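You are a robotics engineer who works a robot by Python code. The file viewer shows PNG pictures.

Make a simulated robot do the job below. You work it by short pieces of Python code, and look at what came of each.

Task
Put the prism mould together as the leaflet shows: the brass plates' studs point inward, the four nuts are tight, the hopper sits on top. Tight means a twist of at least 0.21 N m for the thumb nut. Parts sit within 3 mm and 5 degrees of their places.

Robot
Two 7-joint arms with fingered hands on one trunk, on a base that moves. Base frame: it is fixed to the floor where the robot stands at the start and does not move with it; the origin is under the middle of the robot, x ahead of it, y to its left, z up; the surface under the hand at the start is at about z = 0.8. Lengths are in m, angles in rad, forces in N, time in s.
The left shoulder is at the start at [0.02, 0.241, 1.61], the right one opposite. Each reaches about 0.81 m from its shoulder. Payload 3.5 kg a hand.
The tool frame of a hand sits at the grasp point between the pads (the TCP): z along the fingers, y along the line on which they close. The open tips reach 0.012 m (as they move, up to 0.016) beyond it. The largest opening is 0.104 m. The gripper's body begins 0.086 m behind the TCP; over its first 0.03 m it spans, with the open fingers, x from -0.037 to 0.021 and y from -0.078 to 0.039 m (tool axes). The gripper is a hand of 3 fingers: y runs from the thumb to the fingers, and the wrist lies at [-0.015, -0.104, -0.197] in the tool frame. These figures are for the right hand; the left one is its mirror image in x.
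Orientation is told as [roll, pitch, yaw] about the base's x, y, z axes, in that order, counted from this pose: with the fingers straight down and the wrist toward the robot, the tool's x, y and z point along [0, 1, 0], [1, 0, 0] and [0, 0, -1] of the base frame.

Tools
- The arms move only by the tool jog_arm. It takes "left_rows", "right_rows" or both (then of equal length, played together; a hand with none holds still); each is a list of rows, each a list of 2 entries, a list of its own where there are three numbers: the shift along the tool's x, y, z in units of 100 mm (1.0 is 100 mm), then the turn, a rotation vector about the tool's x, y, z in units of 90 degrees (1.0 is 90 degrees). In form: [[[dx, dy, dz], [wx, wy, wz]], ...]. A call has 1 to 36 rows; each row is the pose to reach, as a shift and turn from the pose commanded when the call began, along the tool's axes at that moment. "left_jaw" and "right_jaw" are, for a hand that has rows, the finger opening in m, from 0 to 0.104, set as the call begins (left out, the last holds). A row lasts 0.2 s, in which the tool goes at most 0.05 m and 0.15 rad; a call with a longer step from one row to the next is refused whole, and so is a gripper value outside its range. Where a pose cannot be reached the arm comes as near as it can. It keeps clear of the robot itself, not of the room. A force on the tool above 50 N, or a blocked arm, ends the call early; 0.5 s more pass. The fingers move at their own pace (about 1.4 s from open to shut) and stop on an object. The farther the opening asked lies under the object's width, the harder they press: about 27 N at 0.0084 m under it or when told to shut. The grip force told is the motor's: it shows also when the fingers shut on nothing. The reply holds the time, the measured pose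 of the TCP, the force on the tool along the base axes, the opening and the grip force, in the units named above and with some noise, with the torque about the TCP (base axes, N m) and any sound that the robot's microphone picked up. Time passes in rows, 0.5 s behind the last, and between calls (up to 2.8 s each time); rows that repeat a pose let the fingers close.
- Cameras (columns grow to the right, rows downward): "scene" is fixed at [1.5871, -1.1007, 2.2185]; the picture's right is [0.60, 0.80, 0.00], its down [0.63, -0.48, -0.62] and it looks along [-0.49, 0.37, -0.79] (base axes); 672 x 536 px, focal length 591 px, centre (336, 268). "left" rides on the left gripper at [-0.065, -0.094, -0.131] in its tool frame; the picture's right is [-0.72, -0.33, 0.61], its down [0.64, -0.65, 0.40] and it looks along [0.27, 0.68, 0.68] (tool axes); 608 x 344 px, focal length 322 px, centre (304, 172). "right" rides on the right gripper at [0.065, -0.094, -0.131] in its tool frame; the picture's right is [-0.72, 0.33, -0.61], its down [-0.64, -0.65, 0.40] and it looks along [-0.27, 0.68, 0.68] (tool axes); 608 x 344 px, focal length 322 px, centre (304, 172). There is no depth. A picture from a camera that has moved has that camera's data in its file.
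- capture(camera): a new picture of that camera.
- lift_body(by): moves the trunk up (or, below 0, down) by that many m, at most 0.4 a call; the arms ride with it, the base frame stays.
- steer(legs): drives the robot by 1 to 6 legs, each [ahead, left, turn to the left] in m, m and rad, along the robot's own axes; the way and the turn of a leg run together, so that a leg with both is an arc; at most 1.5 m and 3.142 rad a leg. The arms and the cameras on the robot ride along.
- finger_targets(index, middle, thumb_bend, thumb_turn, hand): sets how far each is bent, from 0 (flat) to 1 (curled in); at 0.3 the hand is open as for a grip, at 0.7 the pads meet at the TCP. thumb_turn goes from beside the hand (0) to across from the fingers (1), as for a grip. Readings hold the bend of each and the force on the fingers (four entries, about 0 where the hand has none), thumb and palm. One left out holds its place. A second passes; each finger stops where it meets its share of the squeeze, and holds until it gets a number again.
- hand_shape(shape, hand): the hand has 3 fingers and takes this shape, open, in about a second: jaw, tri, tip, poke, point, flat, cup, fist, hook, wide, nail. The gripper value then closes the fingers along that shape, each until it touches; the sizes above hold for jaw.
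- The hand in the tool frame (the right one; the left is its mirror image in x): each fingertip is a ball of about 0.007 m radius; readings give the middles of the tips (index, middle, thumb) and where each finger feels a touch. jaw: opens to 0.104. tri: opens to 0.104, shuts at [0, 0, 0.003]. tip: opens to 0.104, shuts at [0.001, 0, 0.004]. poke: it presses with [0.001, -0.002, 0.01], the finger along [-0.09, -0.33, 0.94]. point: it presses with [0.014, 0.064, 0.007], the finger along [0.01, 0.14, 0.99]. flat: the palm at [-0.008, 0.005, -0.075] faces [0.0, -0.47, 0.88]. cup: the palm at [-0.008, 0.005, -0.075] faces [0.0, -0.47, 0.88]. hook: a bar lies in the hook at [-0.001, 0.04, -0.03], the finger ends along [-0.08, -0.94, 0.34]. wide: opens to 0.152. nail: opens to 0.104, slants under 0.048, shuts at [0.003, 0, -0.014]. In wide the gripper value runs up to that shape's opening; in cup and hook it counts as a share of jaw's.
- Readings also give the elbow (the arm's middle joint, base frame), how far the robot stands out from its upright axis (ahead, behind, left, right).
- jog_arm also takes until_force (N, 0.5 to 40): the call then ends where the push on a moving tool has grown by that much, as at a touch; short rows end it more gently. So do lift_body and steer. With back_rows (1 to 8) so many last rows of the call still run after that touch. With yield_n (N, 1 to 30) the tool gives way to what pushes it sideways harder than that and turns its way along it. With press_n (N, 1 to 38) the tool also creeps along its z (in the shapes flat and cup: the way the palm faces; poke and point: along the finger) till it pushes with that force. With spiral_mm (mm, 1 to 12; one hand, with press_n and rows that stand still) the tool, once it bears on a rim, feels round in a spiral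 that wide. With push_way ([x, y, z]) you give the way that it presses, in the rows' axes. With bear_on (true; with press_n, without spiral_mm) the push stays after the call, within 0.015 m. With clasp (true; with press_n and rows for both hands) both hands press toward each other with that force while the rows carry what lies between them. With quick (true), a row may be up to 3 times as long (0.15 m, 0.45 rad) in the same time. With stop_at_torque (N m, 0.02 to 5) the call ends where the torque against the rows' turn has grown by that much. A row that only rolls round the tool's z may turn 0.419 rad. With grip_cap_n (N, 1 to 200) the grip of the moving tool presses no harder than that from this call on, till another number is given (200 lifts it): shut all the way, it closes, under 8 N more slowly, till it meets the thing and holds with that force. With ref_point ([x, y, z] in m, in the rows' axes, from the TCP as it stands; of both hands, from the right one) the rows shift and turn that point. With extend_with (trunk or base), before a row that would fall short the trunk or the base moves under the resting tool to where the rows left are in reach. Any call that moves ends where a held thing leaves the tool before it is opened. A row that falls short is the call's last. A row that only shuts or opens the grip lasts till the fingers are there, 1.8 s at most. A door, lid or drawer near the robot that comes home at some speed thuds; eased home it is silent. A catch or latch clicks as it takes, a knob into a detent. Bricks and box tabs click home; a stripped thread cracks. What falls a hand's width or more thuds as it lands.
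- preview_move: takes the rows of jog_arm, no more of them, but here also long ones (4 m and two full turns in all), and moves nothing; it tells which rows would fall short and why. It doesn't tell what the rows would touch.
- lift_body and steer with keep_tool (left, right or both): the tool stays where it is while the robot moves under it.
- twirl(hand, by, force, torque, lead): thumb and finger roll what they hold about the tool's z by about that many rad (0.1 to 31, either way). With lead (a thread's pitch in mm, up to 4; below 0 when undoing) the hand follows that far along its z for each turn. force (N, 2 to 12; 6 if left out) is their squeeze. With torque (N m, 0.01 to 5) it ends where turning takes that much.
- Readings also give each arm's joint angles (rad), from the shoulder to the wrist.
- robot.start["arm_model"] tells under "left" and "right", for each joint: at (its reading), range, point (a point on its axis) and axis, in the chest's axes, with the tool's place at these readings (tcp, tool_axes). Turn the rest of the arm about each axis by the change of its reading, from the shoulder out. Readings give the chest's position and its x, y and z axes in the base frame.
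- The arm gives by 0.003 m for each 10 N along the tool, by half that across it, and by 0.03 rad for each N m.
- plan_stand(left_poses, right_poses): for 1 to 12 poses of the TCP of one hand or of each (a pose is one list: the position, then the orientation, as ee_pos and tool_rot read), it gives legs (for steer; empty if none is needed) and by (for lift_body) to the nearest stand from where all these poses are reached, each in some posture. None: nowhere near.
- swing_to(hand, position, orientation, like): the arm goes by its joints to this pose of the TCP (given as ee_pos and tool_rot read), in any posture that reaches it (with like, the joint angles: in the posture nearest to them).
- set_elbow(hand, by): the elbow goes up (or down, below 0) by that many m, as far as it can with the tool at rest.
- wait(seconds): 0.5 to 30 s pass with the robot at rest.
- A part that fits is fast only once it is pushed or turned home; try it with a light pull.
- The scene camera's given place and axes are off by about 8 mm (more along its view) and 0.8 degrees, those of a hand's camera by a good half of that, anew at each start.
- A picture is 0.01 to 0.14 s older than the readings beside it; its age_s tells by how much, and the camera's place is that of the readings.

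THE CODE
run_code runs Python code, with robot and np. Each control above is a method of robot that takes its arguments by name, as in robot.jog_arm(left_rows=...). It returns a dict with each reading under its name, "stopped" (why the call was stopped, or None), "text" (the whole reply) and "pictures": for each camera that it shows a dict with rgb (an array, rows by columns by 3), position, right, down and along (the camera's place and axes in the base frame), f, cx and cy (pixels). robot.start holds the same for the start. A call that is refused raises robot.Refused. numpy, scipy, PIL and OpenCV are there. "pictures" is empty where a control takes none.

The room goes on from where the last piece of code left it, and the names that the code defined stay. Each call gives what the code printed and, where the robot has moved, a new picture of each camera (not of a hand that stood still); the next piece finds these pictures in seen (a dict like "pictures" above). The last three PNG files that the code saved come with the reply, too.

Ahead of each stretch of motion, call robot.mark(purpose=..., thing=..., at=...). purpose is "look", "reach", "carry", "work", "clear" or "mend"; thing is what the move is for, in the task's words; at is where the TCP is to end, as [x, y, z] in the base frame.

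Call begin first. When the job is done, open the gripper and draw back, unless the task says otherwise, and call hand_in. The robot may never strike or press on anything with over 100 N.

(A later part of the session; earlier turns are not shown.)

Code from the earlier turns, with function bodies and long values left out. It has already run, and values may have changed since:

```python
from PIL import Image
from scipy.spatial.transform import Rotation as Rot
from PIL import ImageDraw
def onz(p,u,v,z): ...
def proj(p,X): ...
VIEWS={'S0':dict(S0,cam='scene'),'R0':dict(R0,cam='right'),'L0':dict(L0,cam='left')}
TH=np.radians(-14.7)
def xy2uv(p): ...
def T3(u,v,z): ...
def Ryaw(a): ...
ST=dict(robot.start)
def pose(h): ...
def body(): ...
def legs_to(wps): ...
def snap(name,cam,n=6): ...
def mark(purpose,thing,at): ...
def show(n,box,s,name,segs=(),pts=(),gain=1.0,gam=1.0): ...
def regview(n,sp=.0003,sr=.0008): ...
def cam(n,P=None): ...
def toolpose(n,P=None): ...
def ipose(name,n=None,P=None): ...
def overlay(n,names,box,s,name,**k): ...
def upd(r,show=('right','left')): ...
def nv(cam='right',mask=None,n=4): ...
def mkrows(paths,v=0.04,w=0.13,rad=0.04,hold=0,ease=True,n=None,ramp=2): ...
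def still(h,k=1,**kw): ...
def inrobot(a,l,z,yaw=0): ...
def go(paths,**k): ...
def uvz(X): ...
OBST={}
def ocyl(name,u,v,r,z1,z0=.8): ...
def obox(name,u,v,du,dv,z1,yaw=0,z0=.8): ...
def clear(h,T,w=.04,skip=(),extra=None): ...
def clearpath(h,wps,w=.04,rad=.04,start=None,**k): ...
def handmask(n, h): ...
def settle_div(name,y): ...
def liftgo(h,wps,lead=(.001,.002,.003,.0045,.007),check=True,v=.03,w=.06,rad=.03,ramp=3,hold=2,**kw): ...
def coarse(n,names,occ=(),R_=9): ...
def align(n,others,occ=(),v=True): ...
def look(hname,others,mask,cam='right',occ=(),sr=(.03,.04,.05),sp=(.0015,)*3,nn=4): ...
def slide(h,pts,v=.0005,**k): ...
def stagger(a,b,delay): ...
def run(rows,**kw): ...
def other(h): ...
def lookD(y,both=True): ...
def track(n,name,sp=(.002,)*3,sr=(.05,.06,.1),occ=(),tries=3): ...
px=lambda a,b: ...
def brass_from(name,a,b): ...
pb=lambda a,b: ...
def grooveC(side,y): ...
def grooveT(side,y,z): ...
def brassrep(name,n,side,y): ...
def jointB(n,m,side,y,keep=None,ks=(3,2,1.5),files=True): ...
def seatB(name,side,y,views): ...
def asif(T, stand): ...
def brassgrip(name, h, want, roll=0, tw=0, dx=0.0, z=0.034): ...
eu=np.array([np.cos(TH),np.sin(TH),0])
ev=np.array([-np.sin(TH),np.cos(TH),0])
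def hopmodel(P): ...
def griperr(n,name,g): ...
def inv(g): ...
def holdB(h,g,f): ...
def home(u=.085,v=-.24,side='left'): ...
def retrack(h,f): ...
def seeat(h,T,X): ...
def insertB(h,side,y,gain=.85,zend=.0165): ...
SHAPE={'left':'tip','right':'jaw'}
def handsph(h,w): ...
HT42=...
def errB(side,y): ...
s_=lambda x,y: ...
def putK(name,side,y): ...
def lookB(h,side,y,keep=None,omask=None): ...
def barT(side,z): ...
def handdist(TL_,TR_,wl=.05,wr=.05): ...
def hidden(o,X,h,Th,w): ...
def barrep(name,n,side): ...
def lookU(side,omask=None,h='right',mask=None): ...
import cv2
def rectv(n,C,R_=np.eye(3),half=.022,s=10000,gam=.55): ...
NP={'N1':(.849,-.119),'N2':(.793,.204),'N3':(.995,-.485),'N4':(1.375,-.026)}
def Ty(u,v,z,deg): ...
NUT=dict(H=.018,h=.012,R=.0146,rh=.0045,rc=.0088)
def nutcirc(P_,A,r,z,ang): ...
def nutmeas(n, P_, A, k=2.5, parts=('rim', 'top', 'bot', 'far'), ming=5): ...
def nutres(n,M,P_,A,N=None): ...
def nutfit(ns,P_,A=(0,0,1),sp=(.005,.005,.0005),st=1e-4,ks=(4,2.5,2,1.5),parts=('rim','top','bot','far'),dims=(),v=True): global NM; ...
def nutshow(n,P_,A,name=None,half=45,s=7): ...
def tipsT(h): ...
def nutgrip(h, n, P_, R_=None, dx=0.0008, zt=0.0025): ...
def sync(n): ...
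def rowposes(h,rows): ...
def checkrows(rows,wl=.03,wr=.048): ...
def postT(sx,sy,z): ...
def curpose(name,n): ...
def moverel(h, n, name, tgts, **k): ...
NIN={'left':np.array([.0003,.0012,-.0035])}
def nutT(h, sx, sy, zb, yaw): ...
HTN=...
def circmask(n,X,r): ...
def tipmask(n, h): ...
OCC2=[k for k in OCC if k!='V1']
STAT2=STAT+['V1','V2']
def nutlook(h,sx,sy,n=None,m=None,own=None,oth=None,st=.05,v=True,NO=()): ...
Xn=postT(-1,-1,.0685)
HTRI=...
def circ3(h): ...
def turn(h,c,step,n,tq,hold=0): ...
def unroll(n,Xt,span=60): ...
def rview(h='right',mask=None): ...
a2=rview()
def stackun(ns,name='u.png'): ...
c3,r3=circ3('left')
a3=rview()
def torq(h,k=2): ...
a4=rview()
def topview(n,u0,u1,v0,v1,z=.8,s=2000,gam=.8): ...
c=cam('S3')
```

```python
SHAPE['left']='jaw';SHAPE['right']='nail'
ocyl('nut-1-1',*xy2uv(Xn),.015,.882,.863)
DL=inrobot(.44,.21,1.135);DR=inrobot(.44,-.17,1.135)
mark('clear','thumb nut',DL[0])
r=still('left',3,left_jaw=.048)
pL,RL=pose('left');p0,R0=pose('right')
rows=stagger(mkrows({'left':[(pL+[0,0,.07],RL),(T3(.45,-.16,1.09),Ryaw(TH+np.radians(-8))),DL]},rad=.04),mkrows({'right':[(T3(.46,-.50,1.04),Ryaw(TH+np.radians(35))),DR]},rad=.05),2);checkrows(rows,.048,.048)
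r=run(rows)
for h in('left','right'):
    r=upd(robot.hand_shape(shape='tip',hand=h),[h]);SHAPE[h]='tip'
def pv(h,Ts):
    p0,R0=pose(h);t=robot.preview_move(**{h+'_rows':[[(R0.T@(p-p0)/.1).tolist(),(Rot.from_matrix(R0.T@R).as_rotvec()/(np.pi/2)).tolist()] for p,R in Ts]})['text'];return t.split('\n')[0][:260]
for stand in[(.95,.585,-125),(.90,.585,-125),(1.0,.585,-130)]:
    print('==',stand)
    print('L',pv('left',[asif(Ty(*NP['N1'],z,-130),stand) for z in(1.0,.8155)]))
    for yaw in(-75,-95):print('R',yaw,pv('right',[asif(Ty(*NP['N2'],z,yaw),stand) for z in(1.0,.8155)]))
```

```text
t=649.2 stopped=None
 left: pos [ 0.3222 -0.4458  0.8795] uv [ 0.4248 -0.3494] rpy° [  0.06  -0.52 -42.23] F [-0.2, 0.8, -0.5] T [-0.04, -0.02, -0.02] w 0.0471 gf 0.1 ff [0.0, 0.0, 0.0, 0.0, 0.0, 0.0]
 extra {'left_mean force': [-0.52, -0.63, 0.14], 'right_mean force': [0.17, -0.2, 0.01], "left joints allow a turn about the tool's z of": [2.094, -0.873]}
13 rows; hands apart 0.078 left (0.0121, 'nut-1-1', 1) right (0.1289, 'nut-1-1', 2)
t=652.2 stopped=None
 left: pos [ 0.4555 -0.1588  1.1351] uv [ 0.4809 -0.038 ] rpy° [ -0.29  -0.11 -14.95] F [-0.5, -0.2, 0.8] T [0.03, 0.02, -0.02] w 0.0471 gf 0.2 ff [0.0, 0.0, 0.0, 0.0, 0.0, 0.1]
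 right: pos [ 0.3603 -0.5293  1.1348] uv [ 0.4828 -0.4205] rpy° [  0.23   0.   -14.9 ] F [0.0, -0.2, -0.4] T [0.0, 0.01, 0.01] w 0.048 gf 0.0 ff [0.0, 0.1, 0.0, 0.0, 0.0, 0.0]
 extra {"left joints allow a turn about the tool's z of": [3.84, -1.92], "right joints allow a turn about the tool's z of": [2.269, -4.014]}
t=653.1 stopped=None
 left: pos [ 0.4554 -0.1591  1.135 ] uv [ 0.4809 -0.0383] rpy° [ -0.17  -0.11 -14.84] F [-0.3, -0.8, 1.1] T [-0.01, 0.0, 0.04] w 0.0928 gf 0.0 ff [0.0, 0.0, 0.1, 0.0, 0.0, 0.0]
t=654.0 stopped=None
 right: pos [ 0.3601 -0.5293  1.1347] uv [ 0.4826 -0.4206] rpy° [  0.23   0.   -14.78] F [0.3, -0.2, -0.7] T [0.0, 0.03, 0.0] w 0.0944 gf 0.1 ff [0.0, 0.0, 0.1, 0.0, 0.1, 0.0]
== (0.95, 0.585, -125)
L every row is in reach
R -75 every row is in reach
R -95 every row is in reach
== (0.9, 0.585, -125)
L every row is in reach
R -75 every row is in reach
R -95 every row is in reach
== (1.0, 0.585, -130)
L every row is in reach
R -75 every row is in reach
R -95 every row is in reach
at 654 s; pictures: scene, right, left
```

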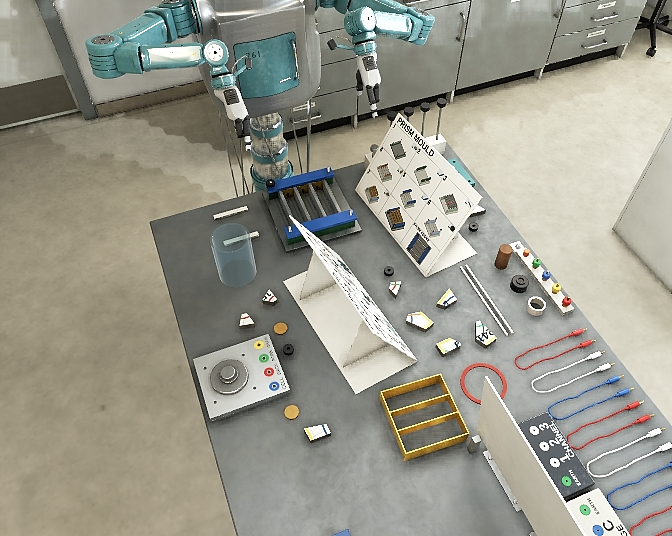

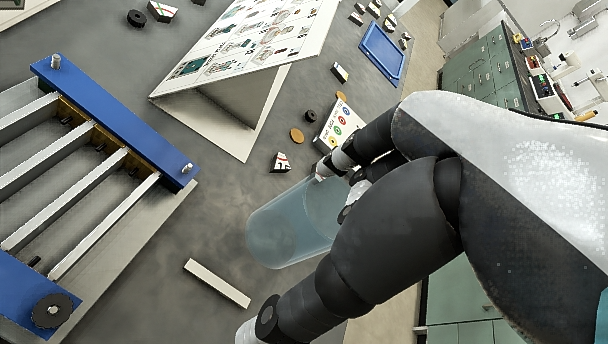

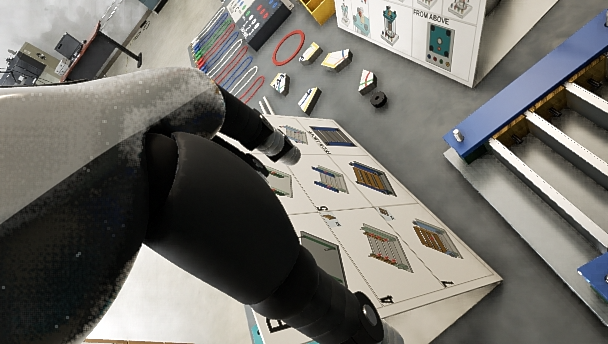

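```python
mark('reach','thumb nut',T3(*NP['N1'],.8155))
r=upd(robot.steer(legs=legs_to([(0.05,0.33,0),(0.373,0.66,-90),(.97,0.585,-127)])));print(r['stopped']);body()
```

```text
t=664.3 stopped=None
 right: pos [0.6225 0.2106 1.1342] uv [0.5487 0.3617] rpy° [   0.23   -0.06 -140.78] F [-0.3, 0.4, 0.0] T [0.0, 0.02, 0.03] w 0.0948 gf 0.1 ff [0.1, 0.0, 0.1, 0.1, 0.0, 0.1]
 left: pos [ 0.8661 -0.0841  1.1335] uv [0.8591 0.1384] rpy° [  -0.17   -0.17 -140.78] F [-0.1, -0.4, 1.0] T [0.01, 0.0, 0.0] w 0.0927 gf 0.0 ff [0.0, 0.0, 0.0, 0.0, 0.0, 0.0]
 extra {'cut short': 'leg 2'}
None
base uv [0.949  0.6147] hd -140.32 chest [0.9348 0.5963] 1.2929 [[-0.7701, -0.6343, -0.0679], [0.6358, -0.7719, 0.0006], [-0.0528, -0.0427, 0.9977]] out [0.508, 0.24, 0.532, 0.522] trunk [-0.388, 0.366]
  right q [1.878, 0.89, -1.691, 2.267, 1.089, -1.412, 1.438] elbow [0.434  0.6806] 1.3377
  left q [1.183, 0.883, -0.887, 2.283, 0.927, -1.749, 1.101] elbow [1.1859 0.151 ] 1.2165
at 664 s; pictures: scene, right, left
```

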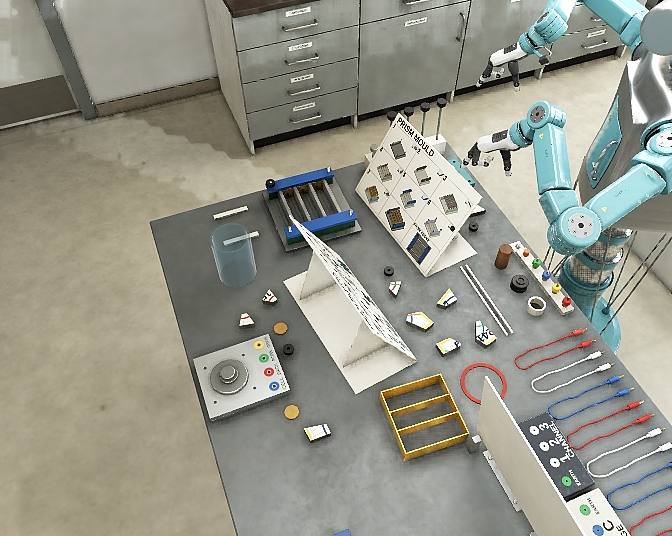

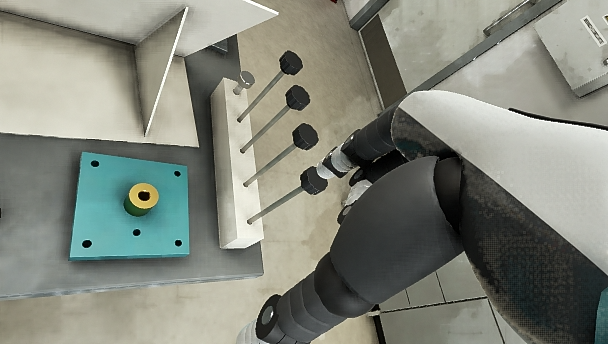

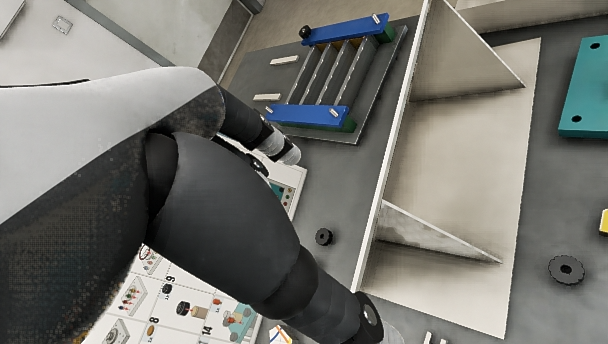

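```python
b=nv('left',HTRI);align(b,STAT2,OCC2,v=False)
PN={}
for nm,uv in{'N1':(324,236),'N2':(566,268)}.items():
    PN[nm],_=nutfit([b],onz(cam(b),*uv,.818),sp=(.005,.005,.0001));print(nm,uvz(PN[nm]))
def obsegs(n,names):
    c=cam(n);segs=[]
    for k in names:
        C,R,hs,r=OBST[k];hs=hs+np.array([r,r,0]);V=np.array([[i,j,l] for i in(-1,1) for j in(-1,1) for l in(-1,1)]);X=C+(V*hs)@R.T
        for i in range(8):
            for j in range(i):
                if np.abs(V[i]-V[j]).sum()==2 and min((X[i]-c['position'])@c['along'],(X[j]-c['position'])@c['along'])>.03:segs.append((proj(c,X[i]),proj(c,X[j])))
    return segs
show(b,(0,0,608,344),2.2,'o.png',obsegs(b,['leaf1','gus1','shard1','shard2','leaffoot']),gam=.8)
for yaw in(-128,-135):
    RN=Ryaw(TH+np.radians(yaw));TN=(PN['N1']-[0,0,.0025],RN)
    w=[(T3(.885,-.075,1.135),RN),(T3(.875,-.118,1.0),RN),(TN[0]+[0,0,.03],RN)]
    print(yaw,clearpath('left',w,.044,rad=.06),clear('left',TN,.044),pv('left',w+[TN]))
```

```text
nut [('L238', {'rim': 36, 'top': 30, 'bot': 33, 'far': 37}, 0.27)] sd mm [0.16 0.18 0.1 ] {}
N1 [ 0.8524 -0.1182  0.818 ]
nut [('L238', {'rim': 36, 'top': 14, 'bot': 26, 'far': 42}, 0.33)] sd mm [0.08 0.08 0.1 ] {}
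N2 [0.7917 0.2034 0.818 ]
-128 [(0.0249, 'shard1', 10), (0.04, 'leaf1', 18), (0.0515, 'gus1', 18), (0.1291, 'leaf2', 0)] [(0.0096, 'shard1', 10), (0.0248, 'leaf1', 18), (0.0295, 'gus1', 18)] left hand would fall short: row 4 (row 4: the arm is stretched; short by 0.015 m and 0.0 rad; the last pose is in reach with the trunk moved by -0.1 m; with extend_with the robot looks for a place from which the rows are in reach)
-135 [(0.0234, 'shard1', 10), (0.0431, 'leaf1', 18), (0.06, 'gus1', 18), (0.1313, 'leaf2', 0)] [(0.0066, 'shard1', 10), (0.028, 'leaf1', 18), (0.0411, 'gus1', 18)] left hand would fall short: row 4 (row 4: the arm is stretched; short by 0.028 m and 0.0 rad; the last pose is in reach with the trunk moved by -0.1 m; with extend_with the robot looks for a place from which the rows are in reach)
at 668 s; pictures: scene, o.png
```

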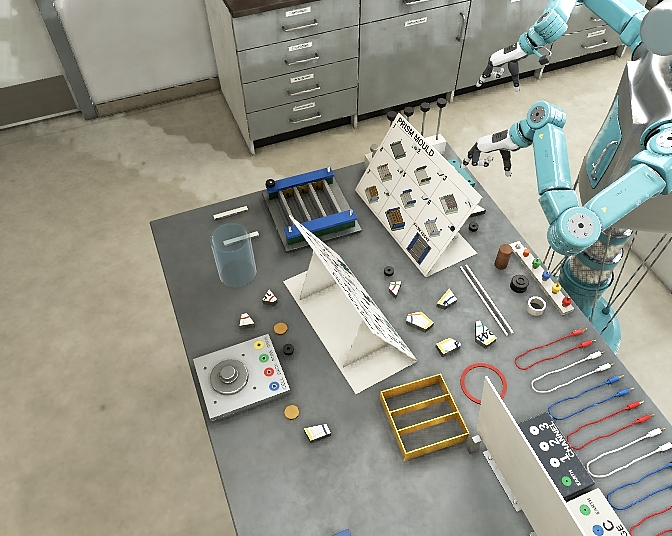

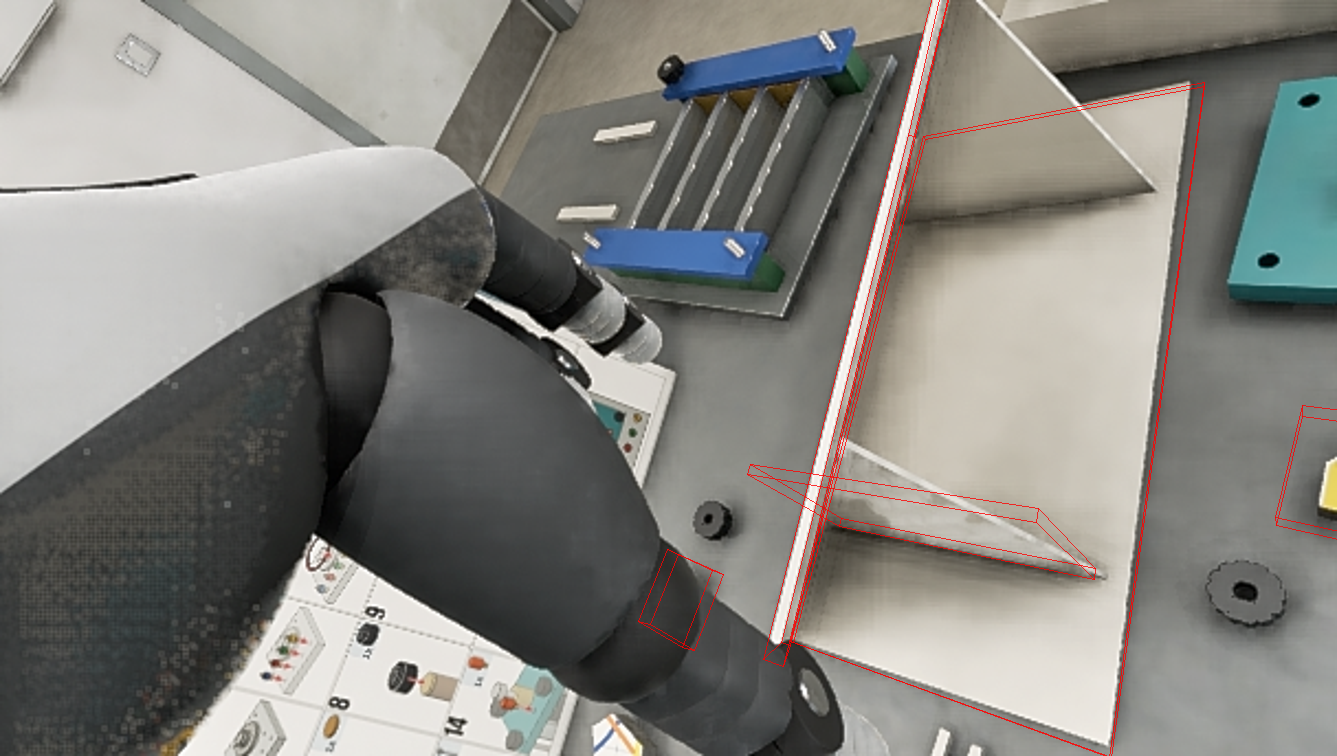

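```python
r=upd(robot.steer(legs=legs_to([(.96,0.572,-126.5)])),[]);print(r['stopped']);body()
RN=Ryaw(TH+np.radians(-130));TN=(PN['N1']-[0,0,.0025],RN)
w=[(T3(.885,-.075,1.135),RN),(T3(.87,-.118,1.0),RN),(TN[0]+[0,0,.03],RN)]
print(clearpath('left',w,.06,rad=.06),pv('left',w+[(TN[0]-[0,0,.004],RN)]))
r=go({'left':w},rad=.06,left_jaw=.044,grip_cap_n=9);body()
b=nv('left',HT42);P_,A=nutfit([b],PN['N1'],sp=(.005,.005,.0001));print(uvz(P_),toolpose(b)[0]-pose('left')[0]);nutshow(b,P_,A,'n.png',half=55)
```

```text
t=672.0 stopped=None
None
base uv [0.9596 0.5734] hd -141.52 chest [0.9452 0.5504] 1.2937 [[-0.7799, -0.6222, -0.0682], [0.6237, -0.7817, -0.0001], [-0.0532, -0.0427, 0.9977]] out [0.508, 0.24, 0.532, 0.521] trunk [-0.388, 0.366]
  right q [1.878, 0.89, -1.691, 2.267, 1.089, -1.41, 1.438] elbow [0.4437 0.645 ] 1.3394
  left q [1.183, 0.883, -0.887, 2.283, 0.927, -1.749, 1.101] elbow [1.183  0.1066] 1.2169
[(0.0234, 'shard1', 10), (0.0407, 'leaf1', 18), (0.0538, 'gus1', 18), (0.12, 'leaf2', 0)] every row is in reach
t=675.0 stopped=None
 left: pos [ 0.7944 -0.3315  0.8464] uv [ 0.8525 -0.1191] rpy° [  -0.06   -0.06 -144.5 ] F [0.5, 0.2, -0.4] T [0.04, 0.01, -0.02] w 0.0434 gf 0.1 ff [0.1, 0.0, 0.0, 0.0, 0.1, 0.0]
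 extra {"left joints allow a turn about the tool's z of": [0.175, -1.222]}
base uv [0.9596 0.5733] hd -141.52 chest [0.9459 0.5532] 1.2937 [[-0.7799, -0.6223, -0.0676], [0.6237, -0.7817, 0.0], [-0.0529, -0.0421, 0.9977]] out [0.669, 0.24, 0.46, 0.521] trunk [-0.388, 0.366]
  right q [1.876, 0.89, -1.693, 2.267, 1.086, -1.41, 1.438] elbow [0.4419 0.6412] 1.3368
  left q [0.888, 0.583, -0.951, 0.942, 0.826, -0.698, 0.274] elbow [1.1181 0.1437] 1.1261
nut [('L239', {'rim': 36, 'top': 20, 'bot': 23, 'far': 33}, 0.36)] sd mm [0.06 0.08 0.1 ] {}
[ 0.8516 -0.1198  0.818 ] [-0.0006 -0.0007  0.0007]
at 675 s; pictures: scene, right, left, n.png
```

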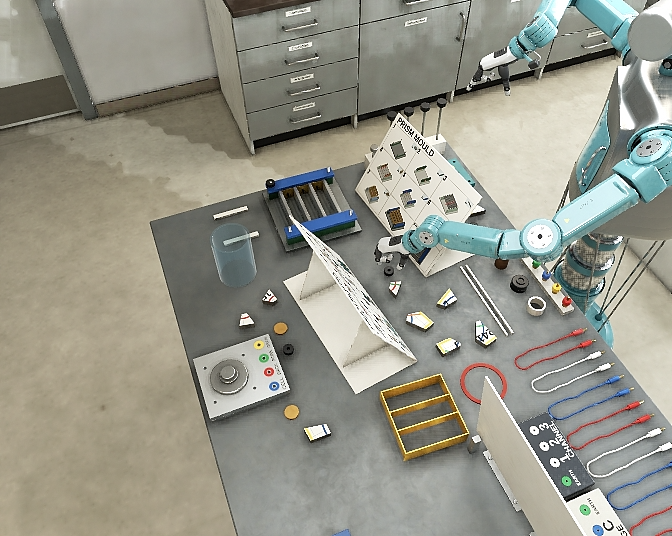

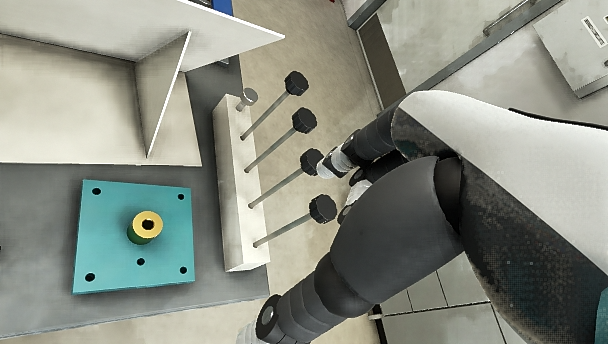

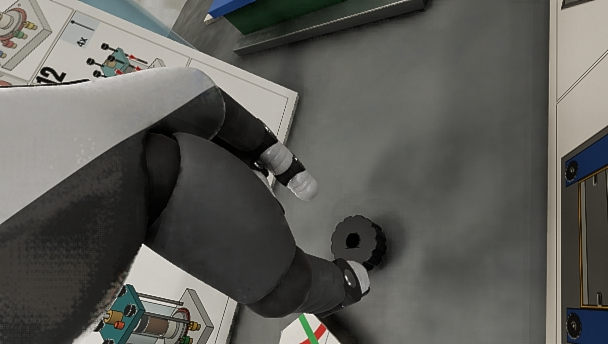

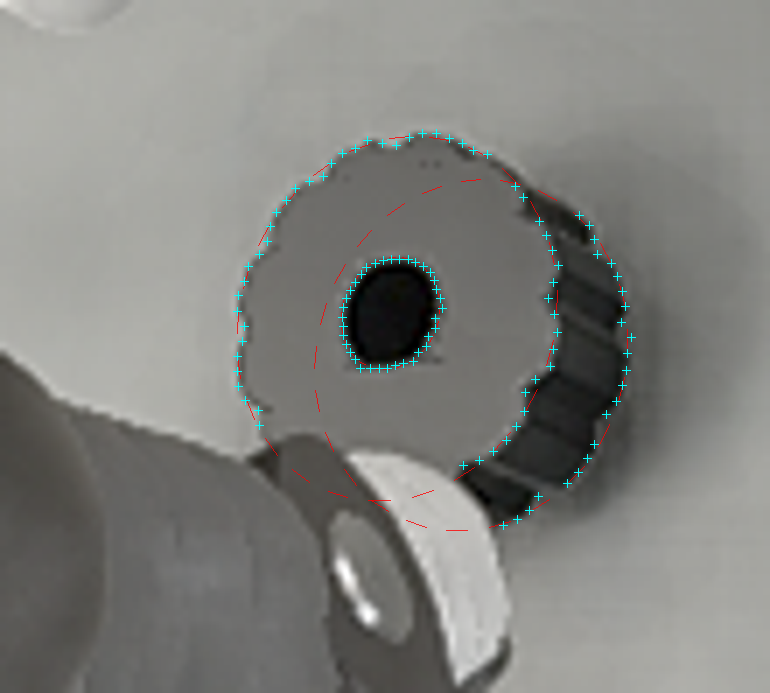

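```python
TN=nutgrip('left',b,P_,dx=.001,zt=.002);print(uvz(TN[0]))
r=go({'left':[(TN[0]+[0,0,.016],TN[1]),TN]},v=.012,rad=.008,until_force=4)
r=still('left',3,left_jaw=0,grip_cap_n=9);print(ST['left_fingertips'])
def innut(h,mask,z=-.002):
    n=nv(h,mask);tp,tR=toolpose(n);X=tp+tR@np.array([0,.001,z])
    P_,A=nutfit([n],X,-tR[:,2],sp=(.003,.003,.003),st=.03,ks=(4,3,2,1.5));print('in tool',(tR.T@(P_-tp)*1000).round(2),np.degrees(tR.T@A)[:2].round(2),'tool z',tp[2].round(4));return n,P_,A
b,P_,A=innut('left',HTN);nutshow(b,P_,A,'n.png',half=55)
```

```text
[ 0.8528 -0.1196  0.8153]
t=678.8 stopped=None
 left: pos [ 0.7953 -0.3319  0.8161] uv [ 0.8535 -0.1192] rpy° [   0.06   -0.06 -144.5 ] F [-0.3, -0.5, -0.3] T [-0.01, 0.0, 0.03] w 0.0434 gf 0.1 ff [0.0, 0.0, 0.1, 0.0, 0.1, 0.1]
 extra {"left joints allow a turn about the tool's z of": [0.0, -1.047]}
t=680.8 stopped=None
 left: pos [ 0.7952 -0.3318  0.8162] uv [ 0.8534 -0.1192] rpy° [   0.06   -0.17 -144.5 ] F [-0.5, -0.5, 1.0] T [0.03, -0.01, 0.02] w 0.0239 gf 8.9 ff [8.9, 0.1, 0.0, 0.0, 8.9, 0.0]
 extra {'left_mean force': [-0.18, 0.12, 0.21], 'left_touch': [[-0.0004, 0.0133, 0.0046], None, [-0.0008, -0.0143, 0.0033]], 'right_mean force': [-0.08, -0.21, 0.23], "left joints allow a turn about the tool's z of": [0.0, -1.047]}
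[[0.0, 0.0168, 0.0036], [0.0092, -0.0035, -0.0551], [0.0002, -0.0202, 0.0025]]
nut [('L240', {'rim': 35, 'top': 14, 'bot': 17, 'far': 26}, 0.47)] sd mm [0.23 0.49 0.65] {}
in tool [ 0.53  0.79 -1.47] [0.25 1.25] tool z 0.8156
at 681 s; pictures: scene, left, n.png
```

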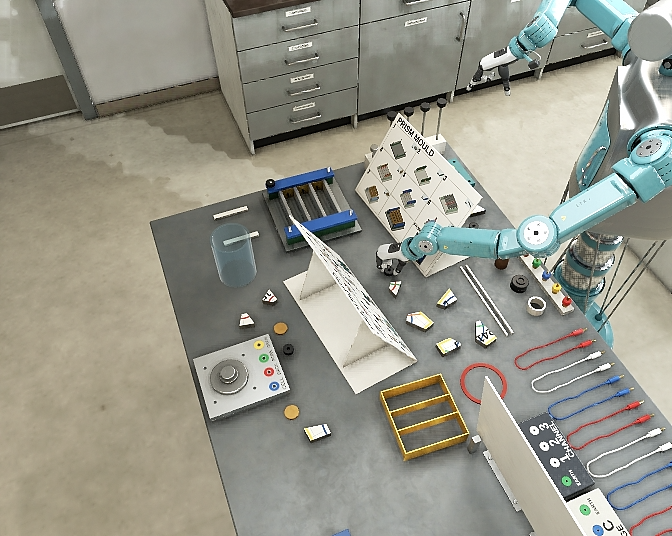

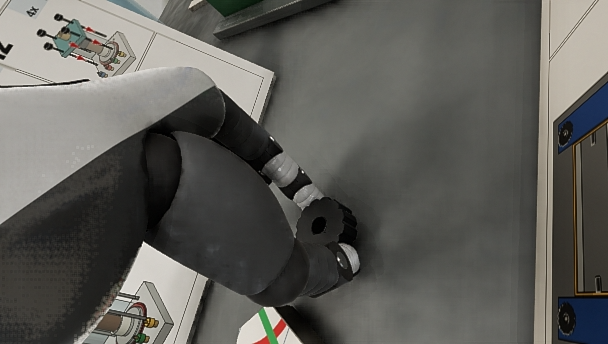

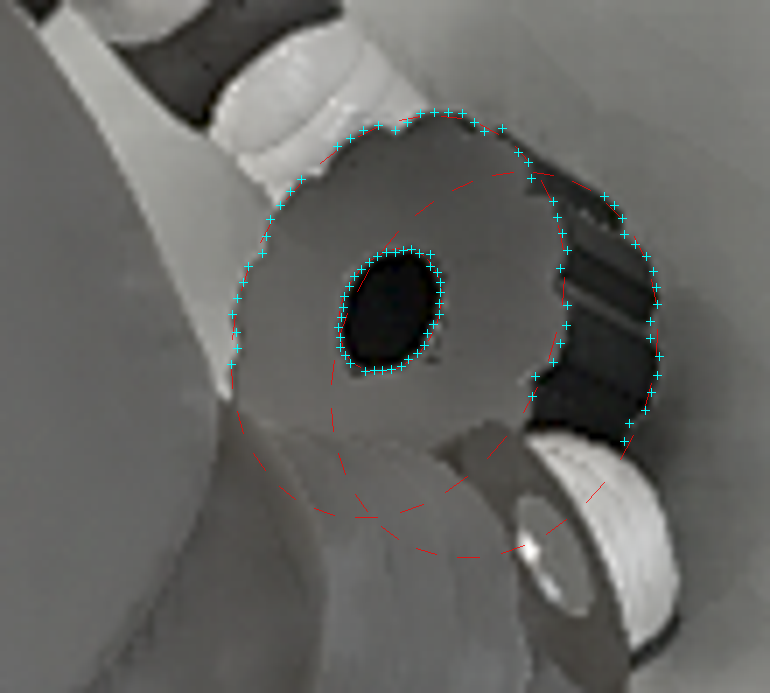

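```python
pL,RL=pose('left');DL=inrobot(.44,.21,1.135)
RN2=Ryaw(TH+np.radians(-88));TN2=(PN['N2']-[0,0,.002],RN2)
A_=mkrows({'left':[(pL+[0,0,.04],RL),(T3(.87,-.118,1.0),RL),(T3(.885,-.075,1.14),RL),DL]},rad=.06)
B_=mkrows({'right':[(T3(.76,.25,.98),RN2),(TN2[0]+[0,0,.08],RN2),(TN2[0]+[0,0,.03],RN2)]},rad=.06)
rows=stagger(A_,B_,2);checkrows(rows,.03,.06);print(clear('right',TN2,.044))
mark('reach','thumb nut',TN2[0])
r=run(rows,right_jaw=.044)
a=nv('right',[]);P_,A=nutfit([a],PN['N2'],sp=(.005,.005,.0001));print(uvz(P_),toolpose(a)[0]-pose('right')[0]);nutshow(a,P_,A,'n.png',half=55)
```

```text
14 rows; hands apart 0.181 left (0.0176, 'shard1', 10) right (0.0067, 'gus1', 4)
[(0.0125, 'leaffoot', 0), (0.0131, 'gus1', 4), (0.0312, 'shard2', 10)]
t=684.2 stopped=None
 left: pos [ 0.8591 -0.1279  1.1337] uv [0.8634 0.0943] rpy° [  -0.11    0.29 -141.46] F [0.2, 0.3, -0.1] T [0.0, -0.05, -0.02] w 0.0239 gf 8.9 ff [8.4, 0.1, 0.0, 0.0, 8.5, 0.1]
 right: pos [ 0.8179 -0.0034  0.8438] uv [0.792  0.2043] rpy° [   0.06    0.11 -102.44] F [0.4, 0.0, -0.2] T [-0.02, 0.01, 0.02] w 0.0443 gf 0.1 ff [0.0, 0.0, 0.0, 0.1, 0.1, 0.0]
 extra {'left_touch': [[0.0001, 0.0134, 0.0042], None, [-0.001, -0.0147, 0.003]], "left joints allow a turn about the tool's z of": [3.84, -1.92], "right joints allow a turn about the tool's z of": [1.396, -0.698]}
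nut [('R241', {'rim': 36, 'top': 26, 'bot': 28, 'far': 36}, 0.39)] sd mm [0.08 0.07 0.1 ] {}
[0.7935 0.2038 0.818 ] [ 0.0014 -0.0009  0.0001]
at 684 s; pictures: scene, right, left, n.png
```

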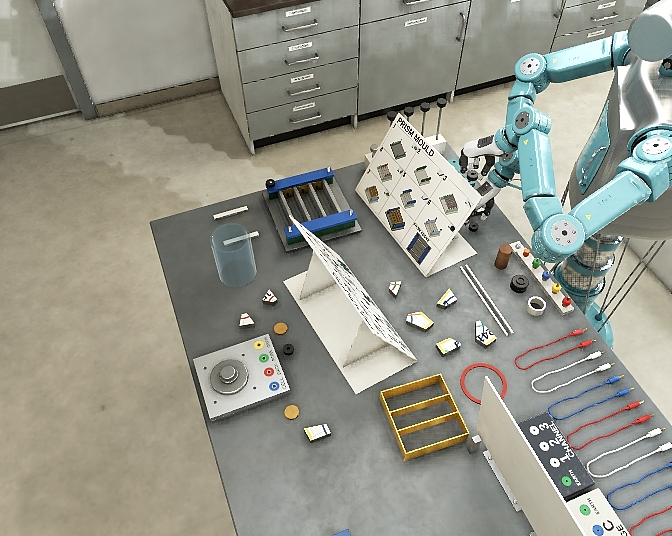

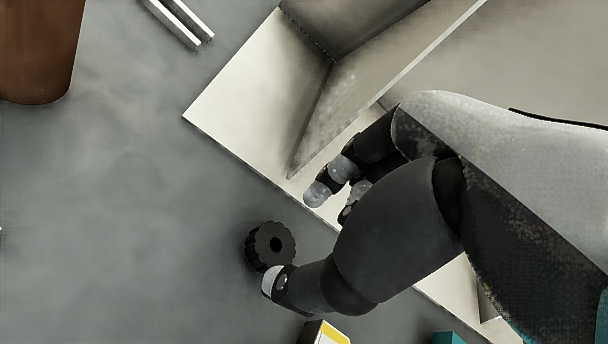

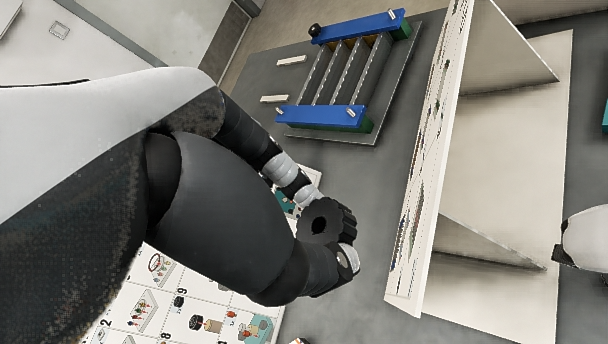

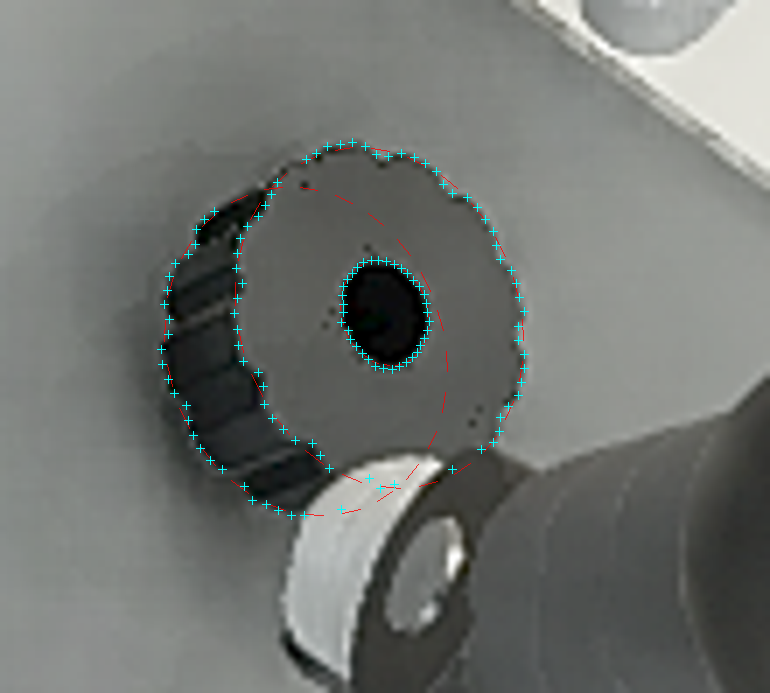

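```python
print(ST['right_fingertips'])
HR42=[[(608,122),(510,108),(428,86),(400,100),(355,130),(330,160),(300,192),(305,210),(322,212),(338,198),(334,215),(338,232),(326,256),(296,266),(272,263),(258,280),(264,300),(305,322),(360,322),(385,303),(462,255),(520,344),(608,344)]]
VIEWS[a]['mask']=HR42;P_,A=nutfit([a],P_,sp=(.005,.005,.0001))
TN=nutgrip('right',a,P_,dx=.0006,zt=.002);print(uvz(TN[0]))
r=go({'right':[(TN[0]+[0,0,.016],TN[1]),TN]},v=.012,rad=.008,until_force=4)
r=still('right',3,right_jaw=0,grip_cap_n=9);print(ST['right_fingertips'])
a=nv('right',[]);show(a,(200,120,420,330),5,'a.png',gam=.55)
```

```text
[[-0.0004, 0.0288, 0.0041], [-0.0094, -0.0029, -0.048], [-0.001, -0.03, 0.0029]]
nut [('R241', {'rim': 36, 'top': 23, 'bot': 26, 'far': 35}, 0.41)] sd mm [0.08 0.08 0.1 ] {}
[0.7913 0.2043 0.8159]
t=686.0 stopped=None
 right: pos [ 0.8172 -0.0039  0.8171] uv [0.7914 0.2036] rpy° [   0.11    0.11 -102.44] F [-0.8, 0.1, 0.6] T [0.02, -0.02, -0.02] w 0.0443 gf 0.1 ff [0.1, 0.0, 0.1, 0.0, 0.0, 0.1]
 extra {'left_touch': [[-0.0002, 0.0136, 0.0045], None, [-0.0013, -0.0145, 0.003]], "right joints allow a turn about the tool's z of": [1.396, -0.698]}
t=688.1 stopped=None
 right: pos [ 0.8172 -0.0039  0.8171] uv [0.7914 0.2036] rpy° [   0.11    0.11 -102.56] F [-0.1, -0.3, 1.1] T [0.0, -0.01, 0.0] w 0.025 gf 9.2 ff [7.2, 0.0, 0.0, 0.0, 7.2, 0.0]
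 extra {'left_mean force': [0.02, 0.04, -0.22], 'left_touch': [[-0.0001, 0.0125, 0.004], None, [-0.0012, -0.0151, 0.0034]], 'right_mean force': [-0.14, -0.03, -0.05], 'right_touch': [[-0.0011, 0.0143, 0.0041], None, [0.0016, -0.0144, 0.0028]], "right joints allow a turn about the tool's z of": [1.396, -0.698]}
[[0.0, 0.0179, 0.0044], [-0.0089, -0.0027, -0.0566], [0.0004, -0.0206, 0.0029]]
at 688 s; pictures: scene, right, a.png
```

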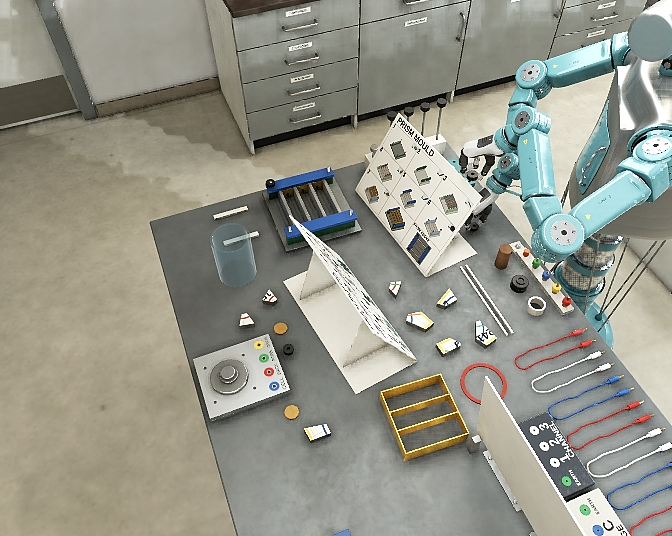

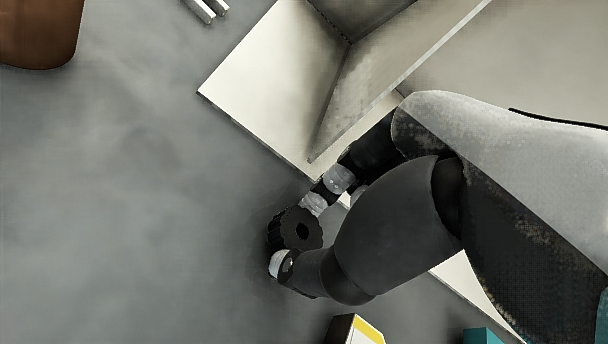

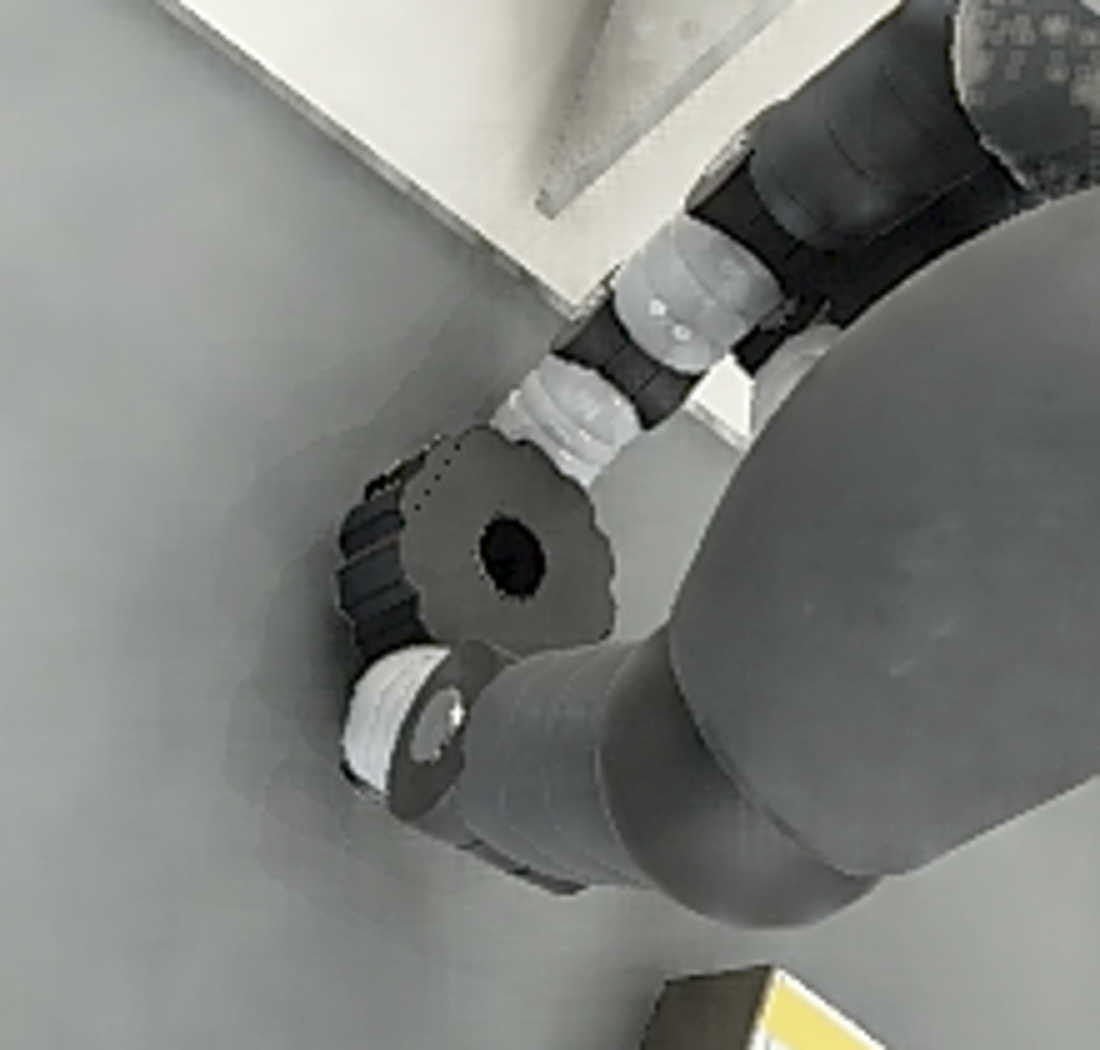

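```python
HRN=[[(608,122),(510,108),(428,86),(400,100),(348,143),(320,175),(298,201),(304,206),(318,214),(322,222),(335,216),(335,244),(322,247),(303,249),(297,246),(278,247),(266,262),(268,278),(312,301),(330,300),(356,308),(380,297),(462,255),(520,344),(608,344)]]
a,P_,A=innut('right',HRN);tp,tR=toolpose(a);NIN['right']=tR.T@(P_-tp)
NIN['left']=np.array([.0005,.0008,-.0015])
p0,R0=pose('right');DR=inrobot(.44,-.17,1.135)
w=[(p0+[0,0,.10],R0),(T3(.75,.26,1.0),R0),DR];print(clearpath('right',w,.03,rad=.06))
mark('carry','thumb nut',postT(1,1,.07))
r=go({'right':w},rad=.06)
r=home(u=.10,v=-.25,side='left')
```

```text
nut [('R243', {'rim': 36, 'top': 17, 'bot': 15, 'far': 30}, 0.41)] sd mm [0.45 0.44 0.72] {}
in tool [ 0.73 -0.31 -1.5 ] [-0.6  1.1] tool z 0.8162
[(0.0188, 'gus1', 4), (0.0188, 'leaffoot', 2), (0.0311, 'shard2', 10), (0.0729, 'leaf1', 14)]
t=691.1 stopped=None
 right: pos [0.6248 0.1731 1.1356] uv [0.5604 0.326 ] rpy° [   0.17   -0.4  -141.46] F [-0.2, -0.8, 0.0] T [0.0, -0.01, 0.0] w 0.0249 gf 9.0 ff [7.5, 0.0, 0.0, 0.1, 7.6, 0.0]
 extra {'left_touch': [[0.0001, 0.0126, 0.0039], None, [-0.0008, -0.0149, 0.0033]], 'right_touch': [[-0.001, 0.014, 0.0041], None, [0.0011, -0.0148, 0.0033]], "right joints allow a turn about the tool's z of": [2.269, -4.014]}
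t=698.2 stopped=None
 extra {'left_touch': [[-0.0006, 0.0128, 0.0048], None, [0.0006, -0.0149, 0.0029]], 'right_touch': [[0.0004, 0.0141, 0.004], None, [0.0016, -0.0153, 0.0034]], 'cut short': 'leg 2'}
t=701.9 stopped=None
 right: pos [ 0.4147 -0.5523  1.1343] uv [ 0.5413 -0.429 ] rpy° [  0.11  -0.34 -14.5 ] F [0.7, -0.2, -0.2] T [0.01, 0.01, -0.02] w 0.0252 gf 9.2 ff [6.9, 0.0, 0.0, 0.0, 6.8, 0.1]
 left: pos [ 0.5152 -0.1856  1.1348] uv [ 0.5454 -0.0488] rpy° [  0.     0.17 -14.61] F [-0.3, -0.6, -0.9] T [0.01, -0.02, 0.0] w 0.0239 gf 9.4 ff [8.1, 0.0, 0.0, 0.1, 8.2, 0.0]
 extra {'left_touch': [[-0.0007, 0.0122, 0.0042], None, [-0.0013, -0.0153, 0.0028]], 'right_touch': [[-0.0003, 0.0135, 0.0041], None, [0.002, -0.0148, 0.0024]]}
base uv [ 0.105  -0.2564] hd -14.55 chest [ 0.1287 -0.2583] 1.2932 [[0.966, -0.2494, -0.0678], [0.25, 0.9683, 0.0003], [0.0656, -0.0173, 0.9977]] out [0.485, 0.24, 0.533, 0.521] trunk [-0.388, 0.366]
  right q [1.881, 0.887, -1.689, 2.285, 1.082, -1.421, 1.454] elbow [ 0.3566 -0.713 ] 1.3377
  left q [1.19, 0.888, -0.89, 2.278, 0.935, -1.745, 1.098] elbow [0.3427 0.2038] 1.219
at 702 s; pictures: scene, right, left
```

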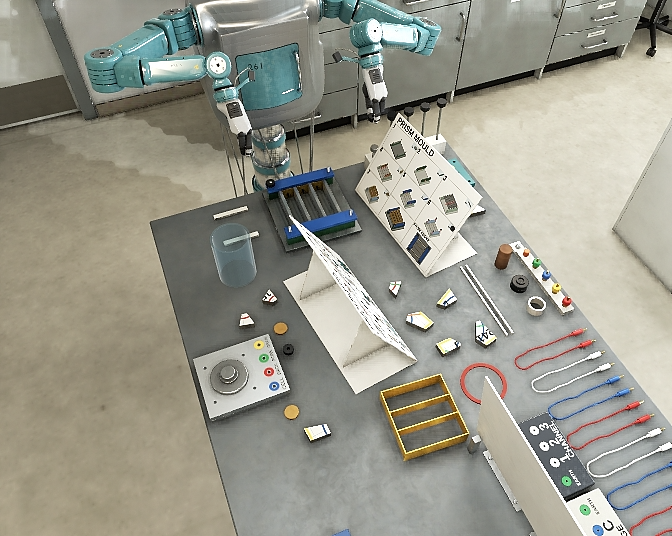

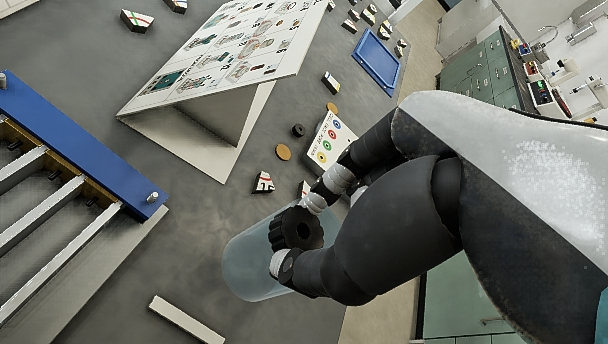

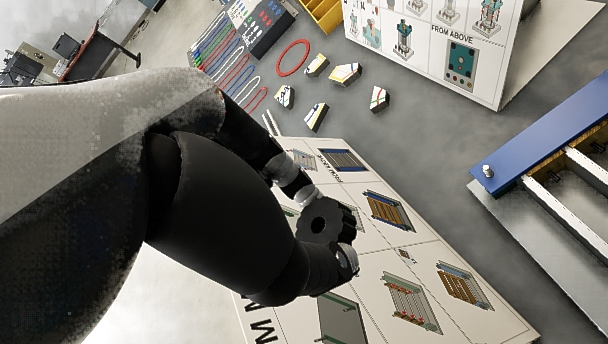

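```python
TL=nutT('left',1,1,.0765,-15);TR=nutT('right',1,-1,.0765,22)
A_=mkrows({'left':[(T3(.60,-.16,1.08),TL[1]),(TL[0]+[0,0,.05],TL[1]),TL]},rad=.06,n=12)
B_=mkrows({'right':[(TR[0]+[0,0,.07],TR[1]),TR]},rad=.06,n=12)
rows={**A_,**B_};checkrows(rows,.03,.03);print(clear('left',TL,.03),clear('right',TR,.03),clearpath('left',[(T3(.60,-.16,1.08),TL[1]),(TL[0]+[0,0,.05],TL[1]),TL],.03,rad=.06))
for k in rows:
    a_=np.array([r_[0] for r_ in rows[k]]);print(k,np.linalg.norm(np.diff(np.vstack([[0,0,0],a_]),axis=0),axis=1).max())
r=run(rows);body()
def armclear(h):
    p,R=pose(h);W=p+R@np.array([-.015*(1 if h=='right' else -1),-.104,-.197]);E=np.array(ST[h+'_elbow']);S=np.array([[*(R.T@(W+t*(E-W)-p)),.05] for t in np.linspace(0,1,8)])
    return [c for c in clear(h,(p,R),.03,extra=S,skip=('post','bar','nut','wall'))]
print(armclear('left'),armclear('right'))
NO=[postT(-1,-1,.06)]
def own(h,sx,sy,mask,st=.02):
    n=nv(h,mask,4);tp,tR=toolpose(n);X=tp+tR@NIN[h];hm=handmask(n,other(h))
    VIEWS[n]['mask']=mask+hm+circmask(n,X-[0,0,.007],.016);align(n,STAT2,OCC2,v=True);VIEWS[n]['mask']=mask;tp,tR=toolpose(n)
    P_,A=nutfit([n],tp+tR@NIN[h],-tR[:,2],sp=(.002,.002,.0003),st=st,ks=(3,2,1.5,1.5))
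    bR=ipose('base')[1];d=lambda Y:(bR.T@(Y-postT(sx,sy,0))*1000).round(2)
    print(h,'top off post',d(P_),'underside',d(P_-A*NUT['H']),'lean°',np.degrees((bR.T@A)[:2]).round(2),'| in tool',(tR.T@(P_-tp)*1000).round(2));return n,P_,A,d(P_-A*NUT['H'])
b,PL_,AL_,dL=own('left',1,1,HTN);a,PR_,AR_,dR=own('right',1,-1,HRN)
overlay(b,STAT2,(200,60,608,344),3,'b.png',gam=.55);overlay(a,STAT2,(0,60,408,344),3,'a.png',gam=.55)
```

```text
12 rows; hands apart 0.097 left (0.0181, 'post11', 0) right (0.0187, 'post1-1', 10)
[(0.0181, 'post11', 0), (0.0317, 'bar1', 0), (0.0429, 'wall1', 0)] [(0.0187, 'post1-1', 10), (0.0317, 'bar1', 0), (0.043, 'wall1', 0)] [(0.0181, 'post11', 0), (0.0317, 'bar1', 0), (0.0429, 'wall1', 0), (0.134, 'leaf1', 10)]
left_rows 0.28909560520133104
right_rows 0.25408490974696457
t=704.8 stopped=None
 left: pos [ 0.5792 -0.3108  0.9074] uv [ 0.6391 -0.1537] rpy° [  0.11  -0.06 -29.79] F [0.7, 0.2, 0.3] T [0.0, 0.0, -0.01] w 0.0239 gf 9.2 ff [8.0, 0.0, 0.0, 0.1, 8.0, 0.0]
 right: pos [ 0.526  -0.501   0.9076] uv [ 0.6359 -0.3511] rpy° [-0.23  0.06  7.45] F [-0.8, -0.2, -0.1] T [-0.02, 0.01, -0.04] w 0.0251 gf 8.8 ff [6.8, 0.0, 0.0, 0.1, 6.9, 0.0]
 extra {'left_touch': [[-0.0002, 0.0131, 0.0051], None, [-0.0007, -0.0155, 0.0035]], 'right_touch': [[-0.0007, 0.0143, 0.0036], None, [0.0019, -0.0152, 0.0037]], "left joints allow a turn about the tool's z of": [1.745, -1.92], "right joints allow a turn about the tool's z of": [2.094, -0.349]}
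base uv [ 0.1051 -0.2567] hd -14.55 chest [ 0.1294 -0.2586] 1.293 [[0.966, -0.2493, -0.0685], [0.2499, 0.9683, 0.0], [0.0663, -0.0171, 0.9976]] out [0.58, 0.24, 0.436, 0.439] trunk [-0.388, 0.366]
  right q [1.412, 0.52, -1.876, 1.59, 0.71, -0.777, 1.14] elbow [ 0.4176 -0.6222] 1.2207
  left q [0.937, 0.504, -1.206, 1.602, 0.508, -1.098, 0.829] elbow [0.3667 0.1039] 1.1211
[(0.0311, 'leaf1', 25), (0.0525, 'knob0', 25), (0.0637, 'knob1', 27)] [(0.0666, 'leaf2', 4), (0.1107, 'beaker', 14), (0.2903, 'leaf1', 2)]
L244:base n4 med0.31 out0 | L244:W1 n3 med0.23 out0 | L244:P1 n5 med0.61 out1 | L244:P2 n9 med0.36 out1 | L244:P3 n9 med0.97 out0 | L244:V1 n8 med0.44 out0
nut [('L244', {'rim': 36, 'top': 16, 'bot': 17, 'far': 19}, 0.63)] sd mm [0.26 0.06 0.3 ] {}
left top off post [-2.27  0.22 94.93] underside [-2.7   0.09 76.93] lean° [1.35 0.42] | in tool [ 0.72  1.31 -1.68]
R245:base n7 med1.88 out1 | R245:W1 n7 med1.29 out0 | R245:P1 n9 med0.66 out0 | R245:P2 n9 med0.25 out0 | R245:P3 n9 med0.79 out0 | R245:P4 n7 med2.42 out0 | R245:V1 n9 med1.77 out0
nut [('R245', {'rim': 36, 'top': 17, 'bot': 18, 'far': 24}, 0.54)] sd mm [0.23 0.12 0.28] {}
right top off post [ 0.7   0.46 94.9 ] underside [ 0.73  0.59 76.9 ] lean° [-0.1  -0.39] | in tool [ 0.36  0.31 -1.61]
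at 705 s; pictures: scene, right, left, b.png, a.png
```

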